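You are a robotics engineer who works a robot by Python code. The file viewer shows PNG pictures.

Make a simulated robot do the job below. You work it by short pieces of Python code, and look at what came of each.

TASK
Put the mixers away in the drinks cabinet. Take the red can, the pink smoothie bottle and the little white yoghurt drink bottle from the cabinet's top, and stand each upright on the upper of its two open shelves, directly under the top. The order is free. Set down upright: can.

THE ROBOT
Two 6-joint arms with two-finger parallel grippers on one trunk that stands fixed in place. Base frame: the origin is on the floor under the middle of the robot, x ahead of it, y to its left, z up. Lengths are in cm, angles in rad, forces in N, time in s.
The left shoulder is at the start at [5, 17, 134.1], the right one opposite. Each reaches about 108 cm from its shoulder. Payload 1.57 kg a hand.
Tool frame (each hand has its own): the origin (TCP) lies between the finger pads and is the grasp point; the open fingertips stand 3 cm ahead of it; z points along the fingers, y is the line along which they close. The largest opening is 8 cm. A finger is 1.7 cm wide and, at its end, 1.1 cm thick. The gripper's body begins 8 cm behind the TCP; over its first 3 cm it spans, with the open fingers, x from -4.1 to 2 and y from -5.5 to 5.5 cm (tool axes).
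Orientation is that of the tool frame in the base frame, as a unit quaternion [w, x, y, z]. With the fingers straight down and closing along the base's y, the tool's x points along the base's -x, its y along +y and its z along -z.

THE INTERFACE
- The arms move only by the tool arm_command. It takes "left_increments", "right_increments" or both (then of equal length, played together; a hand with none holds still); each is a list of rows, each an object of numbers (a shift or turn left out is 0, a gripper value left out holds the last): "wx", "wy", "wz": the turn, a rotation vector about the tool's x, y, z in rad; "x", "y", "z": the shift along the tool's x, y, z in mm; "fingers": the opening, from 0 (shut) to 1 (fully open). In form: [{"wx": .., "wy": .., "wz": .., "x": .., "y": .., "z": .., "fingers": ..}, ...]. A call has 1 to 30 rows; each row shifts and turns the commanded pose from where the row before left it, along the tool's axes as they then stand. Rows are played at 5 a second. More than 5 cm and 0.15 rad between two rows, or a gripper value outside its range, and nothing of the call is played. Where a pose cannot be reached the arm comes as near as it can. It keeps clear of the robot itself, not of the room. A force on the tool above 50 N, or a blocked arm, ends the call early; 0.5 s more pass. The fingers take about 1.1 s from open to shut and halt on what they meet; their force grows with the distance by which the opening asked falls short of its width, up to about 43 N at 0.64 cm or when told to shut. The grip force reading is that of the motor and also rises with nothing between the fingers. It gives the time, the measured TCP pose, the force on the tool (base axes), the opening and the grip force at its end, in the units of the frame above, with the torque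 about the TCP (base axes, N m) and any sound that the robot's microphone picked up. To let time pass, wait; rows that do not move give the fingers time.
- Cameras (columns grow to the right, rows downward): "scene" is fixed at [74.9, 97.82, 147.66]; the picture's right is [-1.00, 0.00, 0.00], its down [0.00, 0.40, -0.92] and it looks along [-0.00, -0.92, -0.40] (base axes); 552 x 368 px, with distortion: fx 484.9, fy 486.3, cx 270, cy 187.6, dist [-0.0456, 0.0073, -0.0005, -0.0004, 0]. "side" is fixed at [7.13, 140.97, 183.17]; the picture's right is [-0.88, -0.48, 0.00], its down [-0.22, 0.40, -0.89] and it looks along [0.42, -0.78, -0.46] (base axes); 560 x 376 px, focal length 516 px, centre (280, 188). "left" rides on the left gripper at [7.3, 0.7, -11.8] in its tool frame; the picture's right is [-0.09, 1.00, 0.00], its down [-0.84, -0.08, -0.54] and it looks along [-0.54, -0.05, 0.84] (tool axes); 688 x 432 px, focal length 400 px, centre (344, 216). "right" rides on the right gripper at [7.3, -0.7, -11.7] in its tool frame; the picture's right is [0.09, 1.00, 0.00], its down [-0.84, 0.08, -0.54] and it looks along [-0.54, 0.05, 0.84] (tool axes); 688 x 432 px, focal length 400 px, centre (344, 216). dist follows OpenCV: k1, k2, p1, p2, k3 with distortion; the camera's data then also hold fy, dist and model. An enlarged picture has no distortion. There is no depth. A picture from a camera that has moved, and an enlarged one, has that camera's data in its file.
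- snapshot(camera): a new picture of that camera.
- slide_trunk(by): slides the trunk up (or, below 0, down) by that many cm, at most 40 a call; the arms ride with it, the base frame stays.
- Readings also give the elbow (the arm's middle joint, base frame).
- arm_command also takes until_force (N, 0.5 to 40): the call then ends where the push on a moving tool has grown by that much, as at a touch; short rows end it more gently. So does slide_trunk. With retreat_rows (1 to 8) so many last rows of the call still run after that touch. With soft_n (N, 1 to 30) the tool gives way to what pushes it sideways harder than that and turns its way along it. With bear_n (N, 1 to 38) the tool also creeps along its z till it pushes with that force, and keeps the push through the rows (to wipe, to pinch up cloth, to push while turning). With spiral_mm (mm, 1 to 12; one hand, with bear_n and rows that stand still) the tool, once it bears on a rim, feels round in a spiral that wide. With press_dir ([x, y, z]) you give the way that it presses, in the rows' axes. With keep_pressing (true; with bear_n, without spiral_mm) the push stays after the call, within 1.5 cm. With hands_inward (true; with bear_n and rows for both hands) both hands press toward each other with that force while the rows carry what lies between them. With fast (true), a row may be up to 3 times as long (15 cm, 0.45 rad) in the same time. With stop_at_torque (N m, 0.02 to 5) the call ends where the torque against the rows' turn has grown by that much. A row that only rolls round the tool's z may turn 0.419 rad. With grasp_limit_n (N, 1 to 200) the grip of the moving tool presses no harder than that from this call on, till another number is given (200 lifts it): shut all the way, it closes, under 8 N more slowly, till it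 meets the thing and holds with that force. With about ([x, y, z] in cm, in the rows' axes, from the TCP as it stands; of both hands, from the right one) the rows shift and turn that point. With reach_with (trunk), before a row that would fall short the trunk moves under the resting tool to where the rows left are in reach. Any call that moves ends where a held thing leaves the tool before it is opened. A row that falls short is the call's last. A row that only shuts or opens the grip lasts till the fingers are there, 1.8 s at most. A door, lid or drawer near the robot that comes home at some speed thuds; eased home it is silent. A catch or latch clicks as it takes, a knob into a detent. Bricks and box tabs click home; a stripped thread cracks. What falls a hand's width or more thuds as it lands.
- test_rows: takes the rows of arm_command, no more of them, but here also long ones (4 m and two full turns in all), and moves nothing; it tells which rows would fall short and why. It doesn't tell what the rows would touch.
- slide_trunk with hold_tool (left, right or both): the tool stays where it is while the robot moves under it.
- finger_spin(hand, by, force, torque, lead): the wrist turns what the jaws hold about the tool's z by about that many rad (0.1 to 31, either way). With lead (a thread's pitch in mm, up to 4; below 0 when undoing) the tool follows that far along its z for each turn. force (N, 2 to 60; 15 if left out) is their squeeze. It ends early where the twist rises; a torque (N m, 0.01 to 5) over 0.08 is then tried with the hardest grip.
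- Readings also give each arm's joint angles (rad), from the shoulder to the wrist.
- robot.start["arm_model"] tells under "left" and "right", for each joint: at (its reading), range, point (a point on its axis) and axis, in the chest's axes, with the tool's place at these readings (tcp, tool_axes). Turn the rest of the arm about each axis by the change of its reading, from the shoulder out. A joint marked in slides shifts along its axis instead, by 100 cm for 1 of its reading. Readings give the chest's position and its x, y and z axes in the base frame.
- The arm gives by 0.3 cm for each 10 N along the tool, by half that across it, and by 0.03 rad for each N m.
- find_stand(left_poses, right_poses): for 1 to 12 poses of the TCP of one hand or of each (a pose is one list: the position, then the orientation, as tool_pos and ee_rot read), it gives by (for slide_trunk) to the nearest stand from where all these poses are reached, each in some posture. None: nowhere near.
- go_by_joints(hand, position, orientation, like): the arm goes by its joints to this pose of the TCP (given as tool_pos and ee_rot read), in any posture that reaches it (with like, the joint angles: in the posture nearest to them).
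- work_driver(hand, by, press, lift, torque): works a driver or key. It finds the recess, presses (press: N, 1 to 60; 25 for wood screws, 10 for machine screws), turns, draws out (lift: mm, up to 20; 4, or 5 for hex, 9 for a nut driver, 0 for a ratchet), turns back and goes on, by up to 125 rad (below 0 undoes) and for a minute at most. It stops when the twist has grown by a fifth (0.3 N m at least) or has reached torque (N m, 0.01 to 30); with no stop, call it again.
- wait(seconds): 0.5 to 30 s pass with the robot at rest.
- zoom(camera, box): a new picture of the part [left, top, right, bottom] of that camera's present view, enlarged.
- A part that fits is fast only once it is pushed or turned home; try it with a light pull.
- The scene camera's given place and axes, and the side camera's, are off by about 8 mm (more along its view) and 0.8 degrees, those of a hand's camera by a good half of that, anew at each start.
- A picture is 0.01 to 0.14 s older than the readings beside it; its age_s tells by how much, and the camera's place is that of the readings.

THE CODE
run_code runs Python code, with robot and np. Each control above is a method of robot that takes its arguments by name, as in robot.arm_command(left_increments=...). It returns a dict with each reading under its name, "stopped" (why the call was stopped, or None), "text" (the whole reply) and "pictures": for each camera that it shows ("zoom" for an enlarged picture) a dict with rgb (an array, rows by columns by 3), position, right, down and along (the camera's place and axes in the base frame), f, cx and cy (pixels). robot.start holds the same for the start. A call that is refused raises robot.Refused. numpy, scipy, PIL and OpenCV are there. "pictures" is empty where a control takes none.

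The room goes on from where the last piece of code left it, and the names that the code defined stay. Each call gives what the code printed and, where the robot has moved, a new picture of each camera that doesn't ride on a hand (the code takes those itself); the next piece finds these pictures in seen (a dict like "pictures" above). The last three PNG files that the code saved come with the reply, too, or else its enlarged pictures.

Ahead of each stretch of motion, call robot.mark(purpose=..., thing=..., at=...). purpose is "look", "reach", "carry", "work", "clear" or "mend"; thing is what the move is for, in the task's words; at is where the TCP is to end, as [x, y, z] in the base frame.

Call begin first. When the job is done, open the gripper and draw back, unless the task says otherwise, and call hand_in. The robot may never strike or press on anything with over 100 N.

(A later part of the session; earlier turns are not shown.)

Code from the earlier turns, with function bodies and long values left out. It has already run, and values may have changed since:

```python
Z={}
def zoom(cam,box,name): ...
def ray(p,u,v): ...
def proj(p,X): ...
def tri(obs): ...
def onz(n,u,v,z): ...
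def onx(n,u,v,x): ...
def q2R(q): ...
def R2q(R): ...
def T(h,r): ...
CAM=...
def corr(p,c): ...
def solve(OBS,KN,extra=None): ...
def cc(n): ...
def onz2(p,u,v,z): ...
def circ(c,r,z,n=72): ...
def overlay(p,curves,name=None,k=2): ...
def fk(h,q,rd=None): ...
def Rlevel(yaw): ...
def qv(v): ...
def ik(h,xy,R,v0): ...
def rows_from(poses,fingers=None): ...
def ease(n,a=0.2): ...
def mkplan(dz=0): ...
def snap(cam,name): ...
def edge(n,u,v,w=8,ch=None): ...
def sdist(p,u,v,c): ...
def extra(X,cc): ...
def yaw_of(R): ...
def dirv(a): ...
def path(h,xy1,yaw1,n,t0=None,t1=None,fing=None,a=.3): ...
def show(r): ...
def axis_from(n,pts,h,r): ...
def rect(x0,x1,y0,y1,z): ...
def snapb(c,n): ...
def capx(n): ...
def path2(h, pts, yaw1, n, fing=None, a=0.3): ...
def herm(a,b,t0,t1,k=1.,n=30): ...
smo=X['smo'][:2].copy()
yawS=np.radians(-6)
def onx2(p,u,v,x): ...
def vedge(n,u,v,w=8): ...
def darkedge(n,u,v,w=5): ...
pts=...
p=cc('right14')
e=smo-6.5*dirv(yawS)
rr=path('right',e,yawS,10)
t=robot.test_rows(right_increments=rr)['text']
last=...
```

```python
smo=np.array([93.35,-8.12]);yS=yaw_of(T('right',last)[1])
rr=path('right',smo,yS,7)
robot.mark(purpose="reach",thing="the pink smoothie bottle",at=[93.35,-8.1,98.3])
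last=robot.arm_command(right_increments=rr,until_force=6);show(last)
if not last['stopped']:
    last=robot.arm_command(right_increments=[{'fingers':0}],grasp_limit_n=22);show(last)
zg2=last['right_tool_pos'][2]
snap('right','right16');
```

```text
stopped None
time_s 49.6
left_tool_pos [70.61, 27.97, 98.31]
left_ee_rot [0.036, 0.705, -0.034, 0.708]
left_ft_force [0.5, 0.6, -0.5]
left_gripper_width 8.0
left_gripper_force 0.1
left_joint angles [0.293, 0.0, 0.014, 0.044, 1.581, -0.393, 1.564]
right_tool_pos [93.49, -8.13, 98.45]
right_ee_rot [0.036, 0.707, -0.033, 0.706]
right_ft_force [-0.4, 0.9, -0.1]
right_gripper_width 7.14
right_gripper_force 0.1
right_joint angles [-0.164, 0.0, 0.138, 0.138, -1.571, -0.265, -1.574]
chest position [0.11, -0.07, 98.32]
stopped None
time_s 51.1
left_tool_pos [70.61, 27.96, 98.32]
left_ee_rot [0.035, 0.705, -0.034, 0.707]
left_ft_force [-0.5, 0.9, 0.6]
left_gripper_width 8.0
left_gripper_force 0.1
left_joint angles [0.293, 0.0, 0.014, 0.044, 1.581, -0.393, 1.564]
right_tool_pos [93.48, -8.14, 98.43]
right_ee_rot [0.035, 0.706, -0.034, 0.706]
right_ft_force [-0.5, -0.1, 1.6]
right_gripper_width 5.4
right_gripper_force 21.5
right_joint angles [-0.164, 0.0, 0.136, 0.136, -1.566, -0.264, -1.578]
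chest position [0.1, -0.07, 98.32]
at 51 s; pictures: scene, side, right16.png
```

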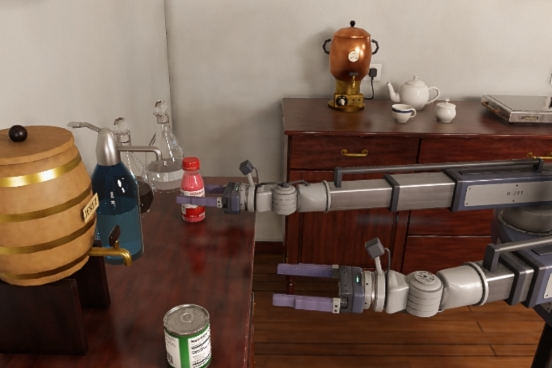

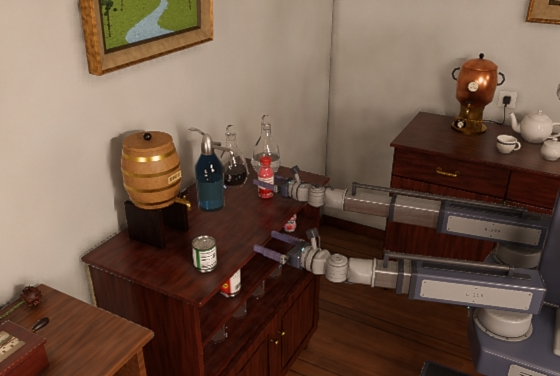

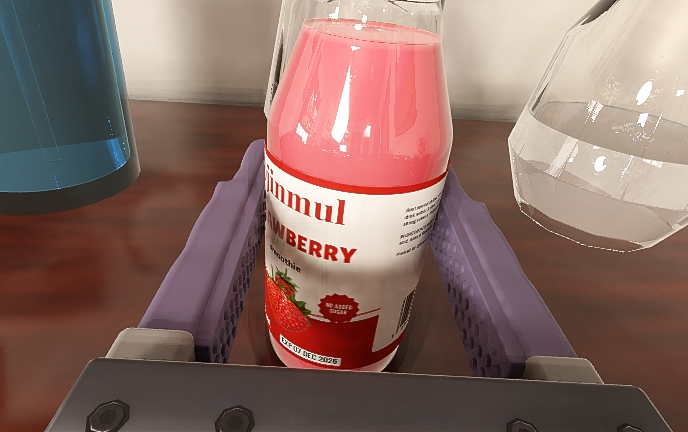

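```python
robot.mark(purpose="carry",thing="the pink smoothie bottle",at=[72.5,-5.0,80.4])
last=robot.slide_trunk(by=1.8);show(last)
if not last['stopped'] and last['right_gripper_width']>5:
    rr=path('right',[72.5,-5.0],yS,14)
    t=robot.test_rows(right_increments=rr)['text'];print(t)
    if 'every row' in t:
        last=robot.arm_command(right_increments=rr);show(last)
        snap('right','right17')
        if not last['stopped'] and last['right_tool_pos'][0]<73:
            last=robot.slide_trunk(by=float(zg2-19.05+1.0-last['right_tool_pos'][2]));show(last)
snapb('right','right18')
zoom("scene",[225,170,355,300],"z25");CAM['z25']='scene'
```

```text
stopped None
time_s 52.1
left_tool_pos [70.63, 28.01, 100.19]
left_ee_rot [0.036, 0.705, -0.034, 0.707]
left_ft_force [1.1, 0.2, -0.3]
left_gripper_width 8.0
left_gripper_force 0.0
left_joint angles [0.293, 0.0, 0.014, 0.044, 1.583, -0.393, 1.562]
right_tool_pos [93.46, -8.21, 100.01]
right_ee_rot [0.035, 0.706, -0.036, 0.707]
right_ft_force [-1.5, -0.7, -2.8]
right_gripper_width 5.4
right_gripper_force 21.6
right_joint angles [-0.164, 0.0, 0.138, 0.138, -1.576, -0.264, -1.564]
chest position [0.02, 0.07, 100.04]
every row is in reach
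stopped None
time_s 55.3
left_tool_pos [70.59, 28.0, 100.13]
left_ee_rot [0.036, 0.705, -0.035, 0.708]
left_ft_force [-0.2, 0.2, 0.0]
left_gripper_width 8.0
left_gripper_force 0.0
left_joint angles [0.293, 0.0, 0.012, 0.044, 1.583, -0.393, 1.562]
right_tool_pos [72.51, -5.05, 100.03]
right_ee_rot [0.036, 0.706, -0.036, 0.707]
right_ft_force [0.2, -0.4, -3.2]
right_gripper_width 5.4
right_gripper_force 21.3
right_joint angles [-0.302, 0.0, 0.038, 0.038, -1.574, -0.401, -1.566]
chest position [-0.02, 0.07, 100.05]
stopped None
time_s 58.2
left_tool_pos [70.53, 27.98, 80.42]
left_ee_rot [0.036, 0.705, -0.035, 0.707]
left_ft_force [0.3, 0.2, 0.9]
left_gripper_width 8.0
left_gripper_force 0.0
left_joint angles [0.293, 0.0, 0.014, 0.044, 1.58, -0.393, 1.566]
right_tool_pos [72.56, -4.99, 80.61]
right_ee_rot [0.036, 0.706, -0.037, 0.706]
right_ft_force [0.1, 0.1, -2.8]
right_gripper_width 5.4
right_gripper_force 21.0
right_joint angles [-0.302, 0.0, 0.038, 0.038, -1.571, -0.403, -1.571]
chest position [-0.1, 0.03, 80.53]
z25 (372, 552, 3) {'position': array([ 74.9 ,  97.82, 147.66]), 'right': array([-1.e+00,  2.e-04,  0.e+00]), 'down': array([ 1.000e-04,  4.023e-01, -9.155e-01]), 'along': array([-2.000e-04, -9.155e-01, -4.023e-01]), 'f': 1387.3, 'cx': 218.3, 'cy': 50.1, 'age_s': 0.079}
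at 58 s; pictures: scene, side, right17.png, right18.png, z25.png
```

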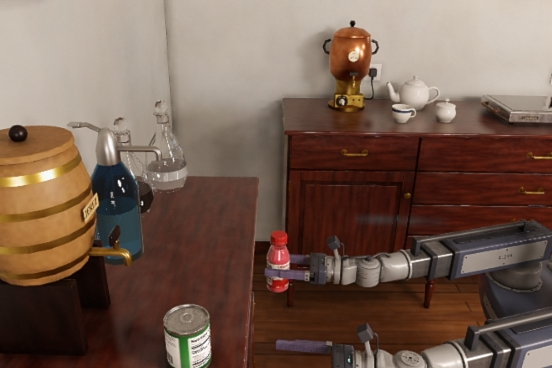

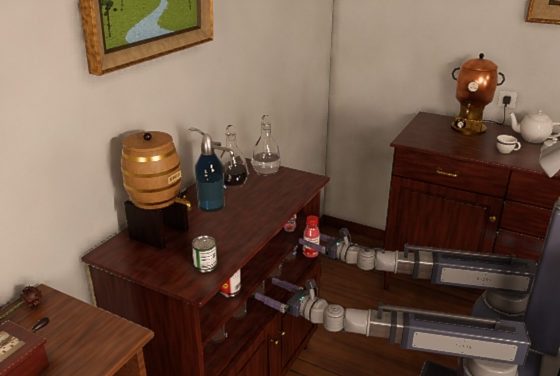

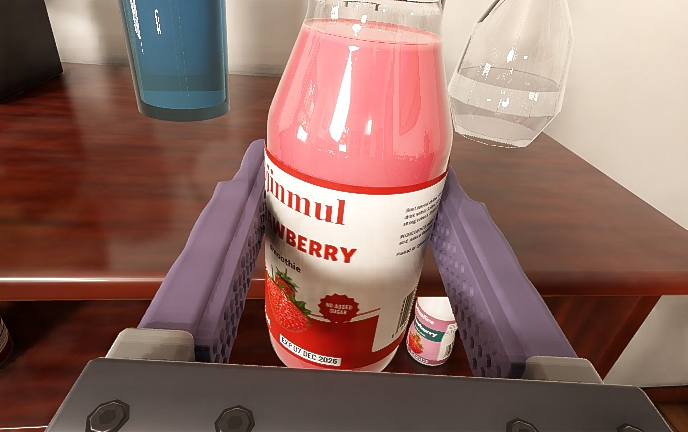

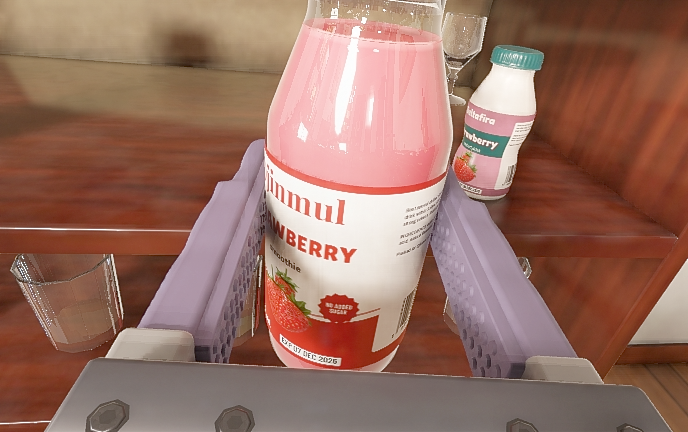

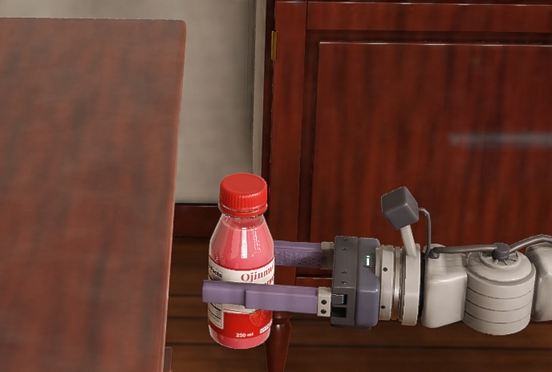

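```python
o,d=ray(cc('z25'),243,184);capP=o+d*(last['right_tool_pos'][1]-o[1])/d[1];print('cap top',capP.round(2))
if capP[2]<89.45:
    rr=path('right',[88.3,-6.5],yS,16)
    t=robot.test_rows(right_increments=rr)['text'];print(t)
    if 'every row' in t:
        robot.mark(purpose="carry",thing="the pink smoothie bottle",at=[88.3,-6.5,79.4])
        last=robot.arm_command(right_increments=rr,until_force=5);show(last)
        snapb('right','right19')
```

```text
cap top [72.68 -4.99 89.25]
every row is in reach
stopped None
time_s 65.0
left_tool_pos [70.54, 27.98, 80.4]
left_ee_rot [0.036, 0.706, -0.035, 0.707]
left_ft_force [0.3, 0.3, 0.5]
left_gripper_width 8.0
left_gripper_force 0.1
left_joint angles [0.293, 0.0, 0.012, 0.044, 1.58, -0.393, 1.566]
right_tool_pos [88.29, -6.41, 80.43]
right_ee_rot [0.033, 0.707, -0.033, 0.706]
right_ft_force [0.0, 0.0, -3.6]
right_gripper_width 5.4
right_gripper_force 21.1
right_joint angles [-0.202, 0.0, 0.113, 0.113, -1.569, -0.295, -1.573]
chest position [-0.08, 0.02, 80.53]
at 65 s; pictures: scene, side, right19.png
```

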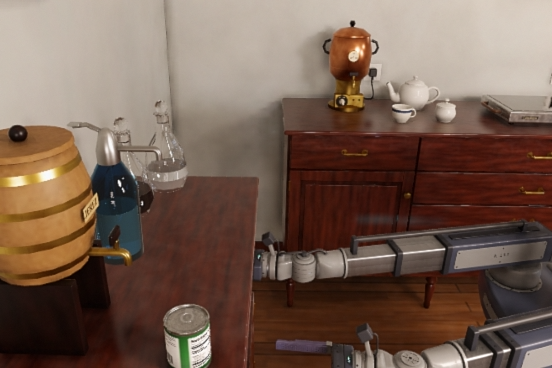

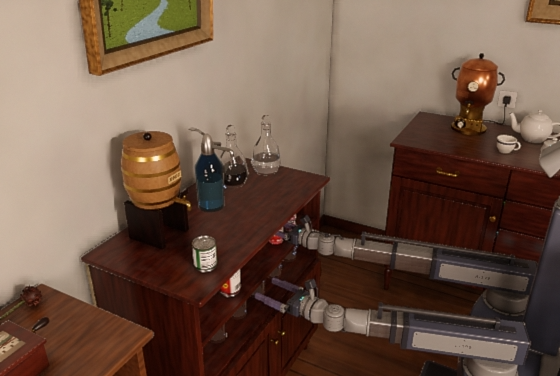

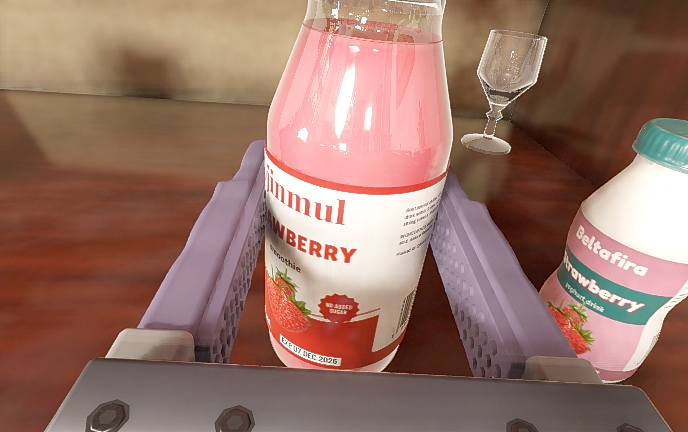

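```python
last=robot.slide_trunk(by=-1.25,until_force=3);show(last)
last=robot.wait(seconds=0.5);show(last)
snapb('right','right20')
```

```text
stopped None
time_s 66.4
left_tool_pos [70.66, 28.06, 79.35]
left_ee_rot [0.036, 0.706, -0.035, 0.706]
left_ft_force [0.1, -0.4, 0.7]
left_gripper_width 8.0
left_gripper_force 0.1
left_joint angles [0.293, 0.0, 0.014, 0.044, 1.573, -0.393, 1.571]
right_tool_pos [88.29, -6.29, 79.32]
right_ee_rot [0.033, 0.707, -0.033, 0.706]
right_ft_force [0.5, 0.2, -2.9]
right_gripper_width 5.4
right_gripper_force 21.0
right_joint angles [-0.204, 0.0, 0.113, 0.113, -1.566, -0.295, -1.574]
chest position [-0.05, -0.03, 79.38]
stopped None
time_s 66.9
left_tool_pos [70.66, 28.06, 79.34]
left_ee_rot [0.036, 0.706, -0.035, 0.706]
left_ft_force [-0.2, -0.2, -0.5]
left_gripper_width 8.0
left_gripper_force 0.0
left_joint angles [0.293, 0.0, 0.014, 0.044, 1.573, -0.393, 1.571]
right_tool_pos [88.28, -6.29, 79.31]
right_ee_rot [0.032, 0.707, -0.032, 0.706]
right_ft_force [-0.5, 0.4, -3.1]
right_gripper_width 5.4
right_gripper_force 20.2
right_joint angles [-0.204, 0.0, 0.113, 0.113, -1.566, -0.295, -1.576]
chest position [-0.05, -0.03, 79.38]
at 67 s; pictures: scene, side, right20.png
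```

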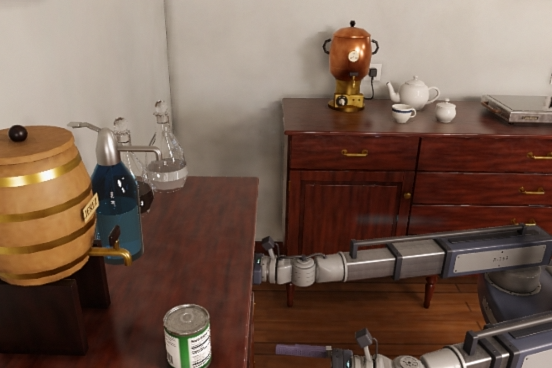

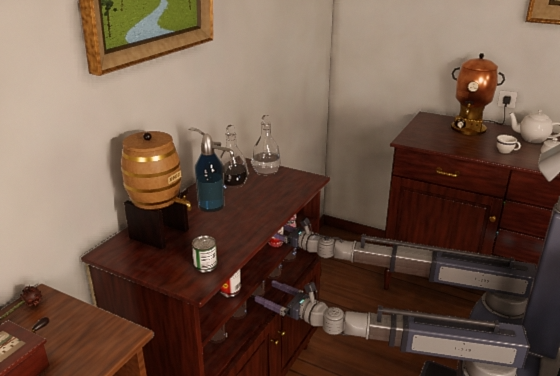

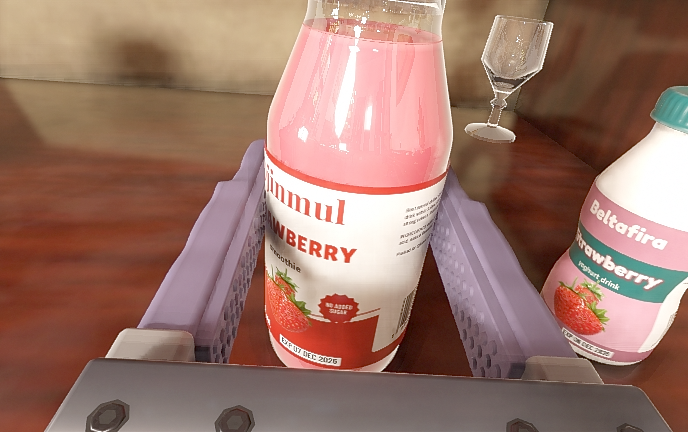

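```python
last=robot.slide_trunk(by=-0.35,until_force=3);show(last)
last=robot.wait(seconds=0.5);show(last)
snapb('right','right21')
```

```text
stopped the force on the tool changed by as much as was asked; the commanded pose is now the measured one
time_s 67.8
left_tool_pos [70.63, 28.11, 79.31]
left_ee_rot [0.035, 0.706, -0.035, 0.706]
left_ft_force [0.5, -0.2, 0.5]
left_gripper_width 8.0
left_gripper_force 0.0
left_joint angles [0.295, 0.0, 0.014, 0.042, 1.576, -0.394, 1.567]
right_tool_pos [88.46, -6.29, 79.16]
right_ee_rot [0.033, 0.707, -0.034, 0.705]
right_ft_force [1.1, 0.7, -2.3]
right_gripper_width 5.39
right_gripper_force 21.2
right_joint angles [-0.204, 0.0, 0.113, 0.113, -1.564, -0.295, -1.576]
chest position [0.2, 0.03, 79.31]
stopped None
time_s 68.3
left_tool_pos [70.67, 28.05, 79.3]
left_ee_rot [0.035, 0.706, -0.035, 0.706]
left_ft_force [-0.2, -0.2, 0.6]
left_gripper_width 8.0
left_gripper_force 0.0
left_joint angles [0.293, 0.0, 0.014, 0.044, 1.573, -0.393, 1.571]
right_tool_pos [88.23, -6.43, 79.35]
right_ee_rot [0.032, 0.707, -0.033, 0.706]
right_ft_force [0.4, 1.4, -2.9]
right_gripper_width 5.39
right_gripper_force 20.4
right_joint angles [-0.202, 0.0, 0.113, 0.113, -1.569, -0.295, -1.571]
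chest position [0.19, 0.03, 79.33]
at 68 s; pictures: scene, side, right21.png
```

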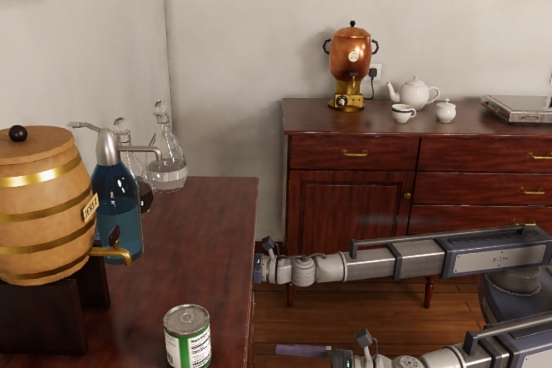

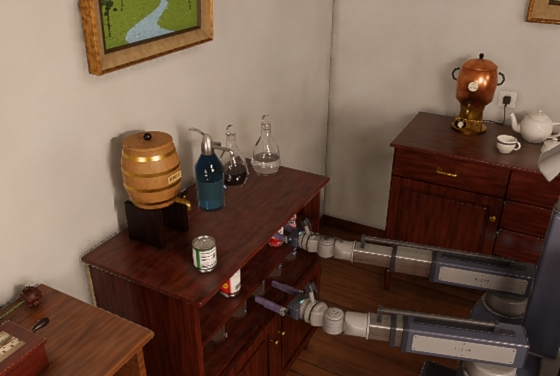

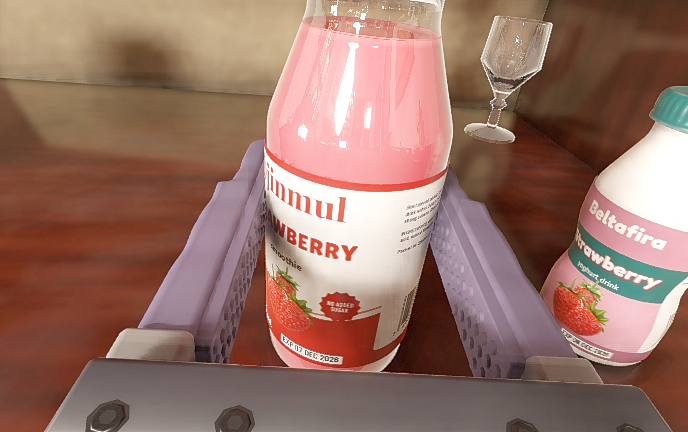

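```python
robot.mark(purpose="clear",thing="the pink smoothie bottle",at=[70.5,-4.8,79.3])
last=robot.arm_command(right_increments=[{'fingers':f} for f in (0.72,0.77,0.84,0.92,1.0)]);show(last)
last=robot.wait(seconds=1.0)
snapb('right','right22')
```

```text
stopped None
time_s 70.1
left_tool_pos [70.65, 28.05, 79.32]
left_ee_rot [0.036, 0.706, -0.035, 0.706]
left_ft_force [-0.2, -0.9, -0.4]
left_gripper_width 8.0
left_gripper_force 0.1
left_joint angles [0.293, 0.0, 0.014, 0.044, 1.573, -0.393, 1.571]
right_tool_pos [88.27, -6.42, 79.34]
right_ee_rot [0.033, 0.707, -0.032, 0.706]
right_ft_force [0.1, 0.5, 0.1]
right_gripper_width 7.99
right_gripper_force 0.1
right_joint angles [-0.202, 0.0, 0.113, 0.113, -1.564, -0.295, -1.58]
chest position [0.17, 0.04, 79.33]
at 71 s; pictures: scene, side, right22.png
```

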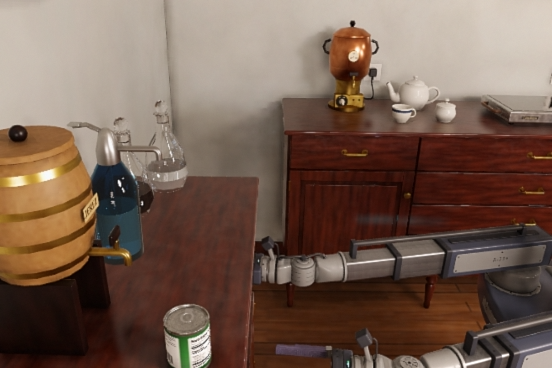

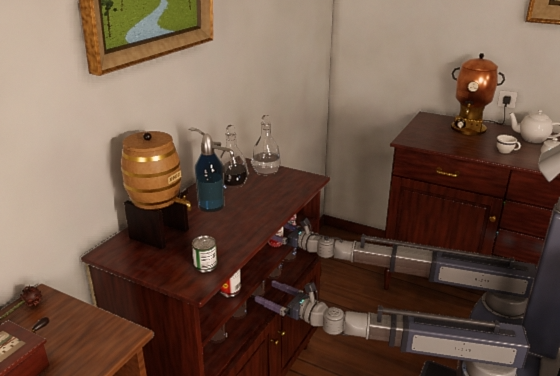

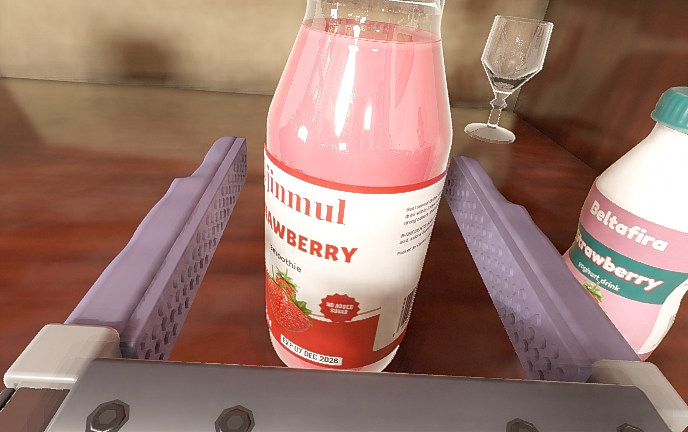

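```python
pr,Rr=T('right',last);yy=yaw_of(Rr)
rr=path('right',pr[:2]-18*dirv(yy),yy,12)
t=robot.test_rows(right_increments=rr)['text'];print(t)
if 'every row' in t:
    last=robot.arm_command(right_increments=rr);show(last)
snapb('left','left23');snapb('right','right23')
zoom("side",[110,110,340,330],"z26");
```

```text
every row is in reach
stopped None
time_s 73.9
left_tool_pos [70.63, 28.05, 79.34]
left_ee_rot [0.036, 0.706, -0.035, 0.706]
left_ft_force [-0.6, -0.7, -0.2]
left_gripper_width 8.0
left_gripper_force 0.2
left_joint angles [0.293, 0.0, 0.014, 0.044, 1.573, -0.393, 1.571]
right_tool_pos [70.37, -4.75, 79.34]
right_ee_rot [0.034, 0.707, -0.032, 0.706]
right_ft_force [-0.2, -0.2, 0.3]
right_gripper_width 7.99
right_gripper_force 0.1
right_joint angles [-0.316, 0.0, 0.028, 0.028, -1.571, -0.407, -1.573]
chest position [0.16, 0.04, 79.33]
z26 (376, 560, 3) {'position': array([  7.13, 140.97, 183.17]), 'right': array([-0.8795, -0.4758,  0.    ]), 'down': array([-0.2175,  0.402 , -0.8894]), 'along': array([ 0.4232, -0.7823, -0.457 ]), 'f': 882.8, 'cx': 374.0, 'cy': 133.3, 'age_s': 0.082}
at 74 s; pictures: scene, side, left23.png, right23.png, z26.png
```

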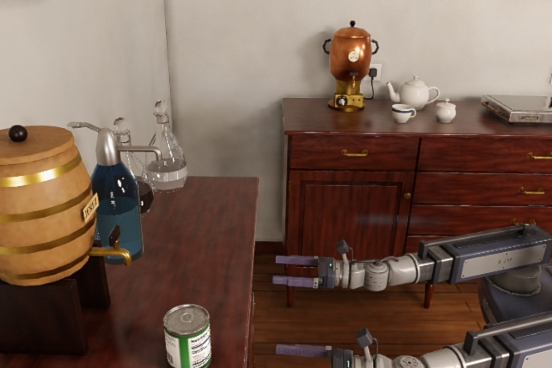

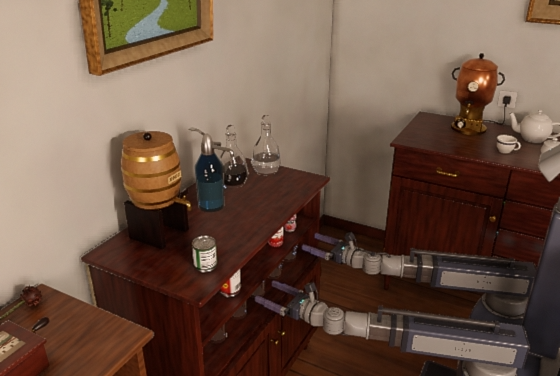

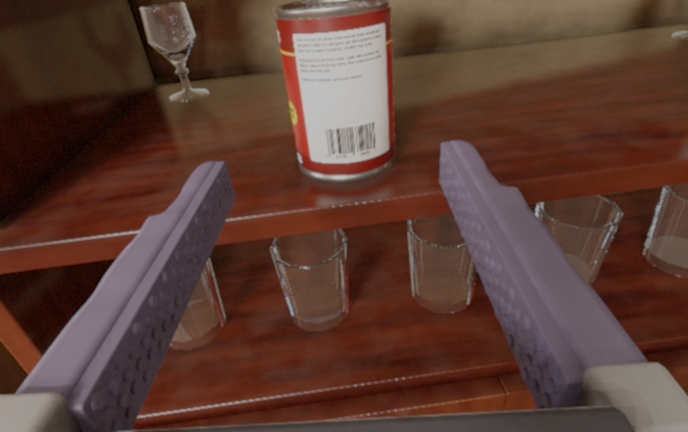

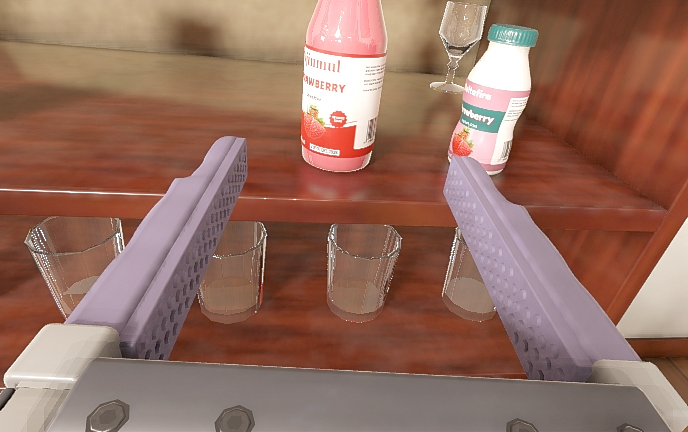

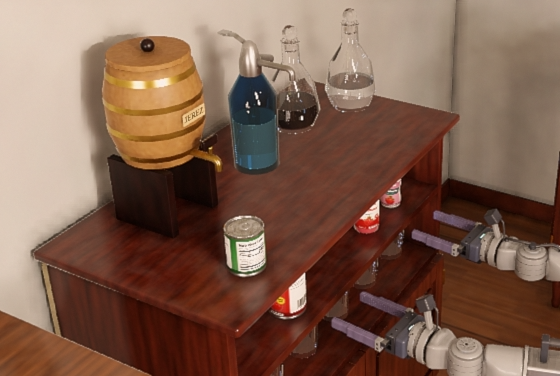

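Request:
hand_in()

```text
Handed in.
```

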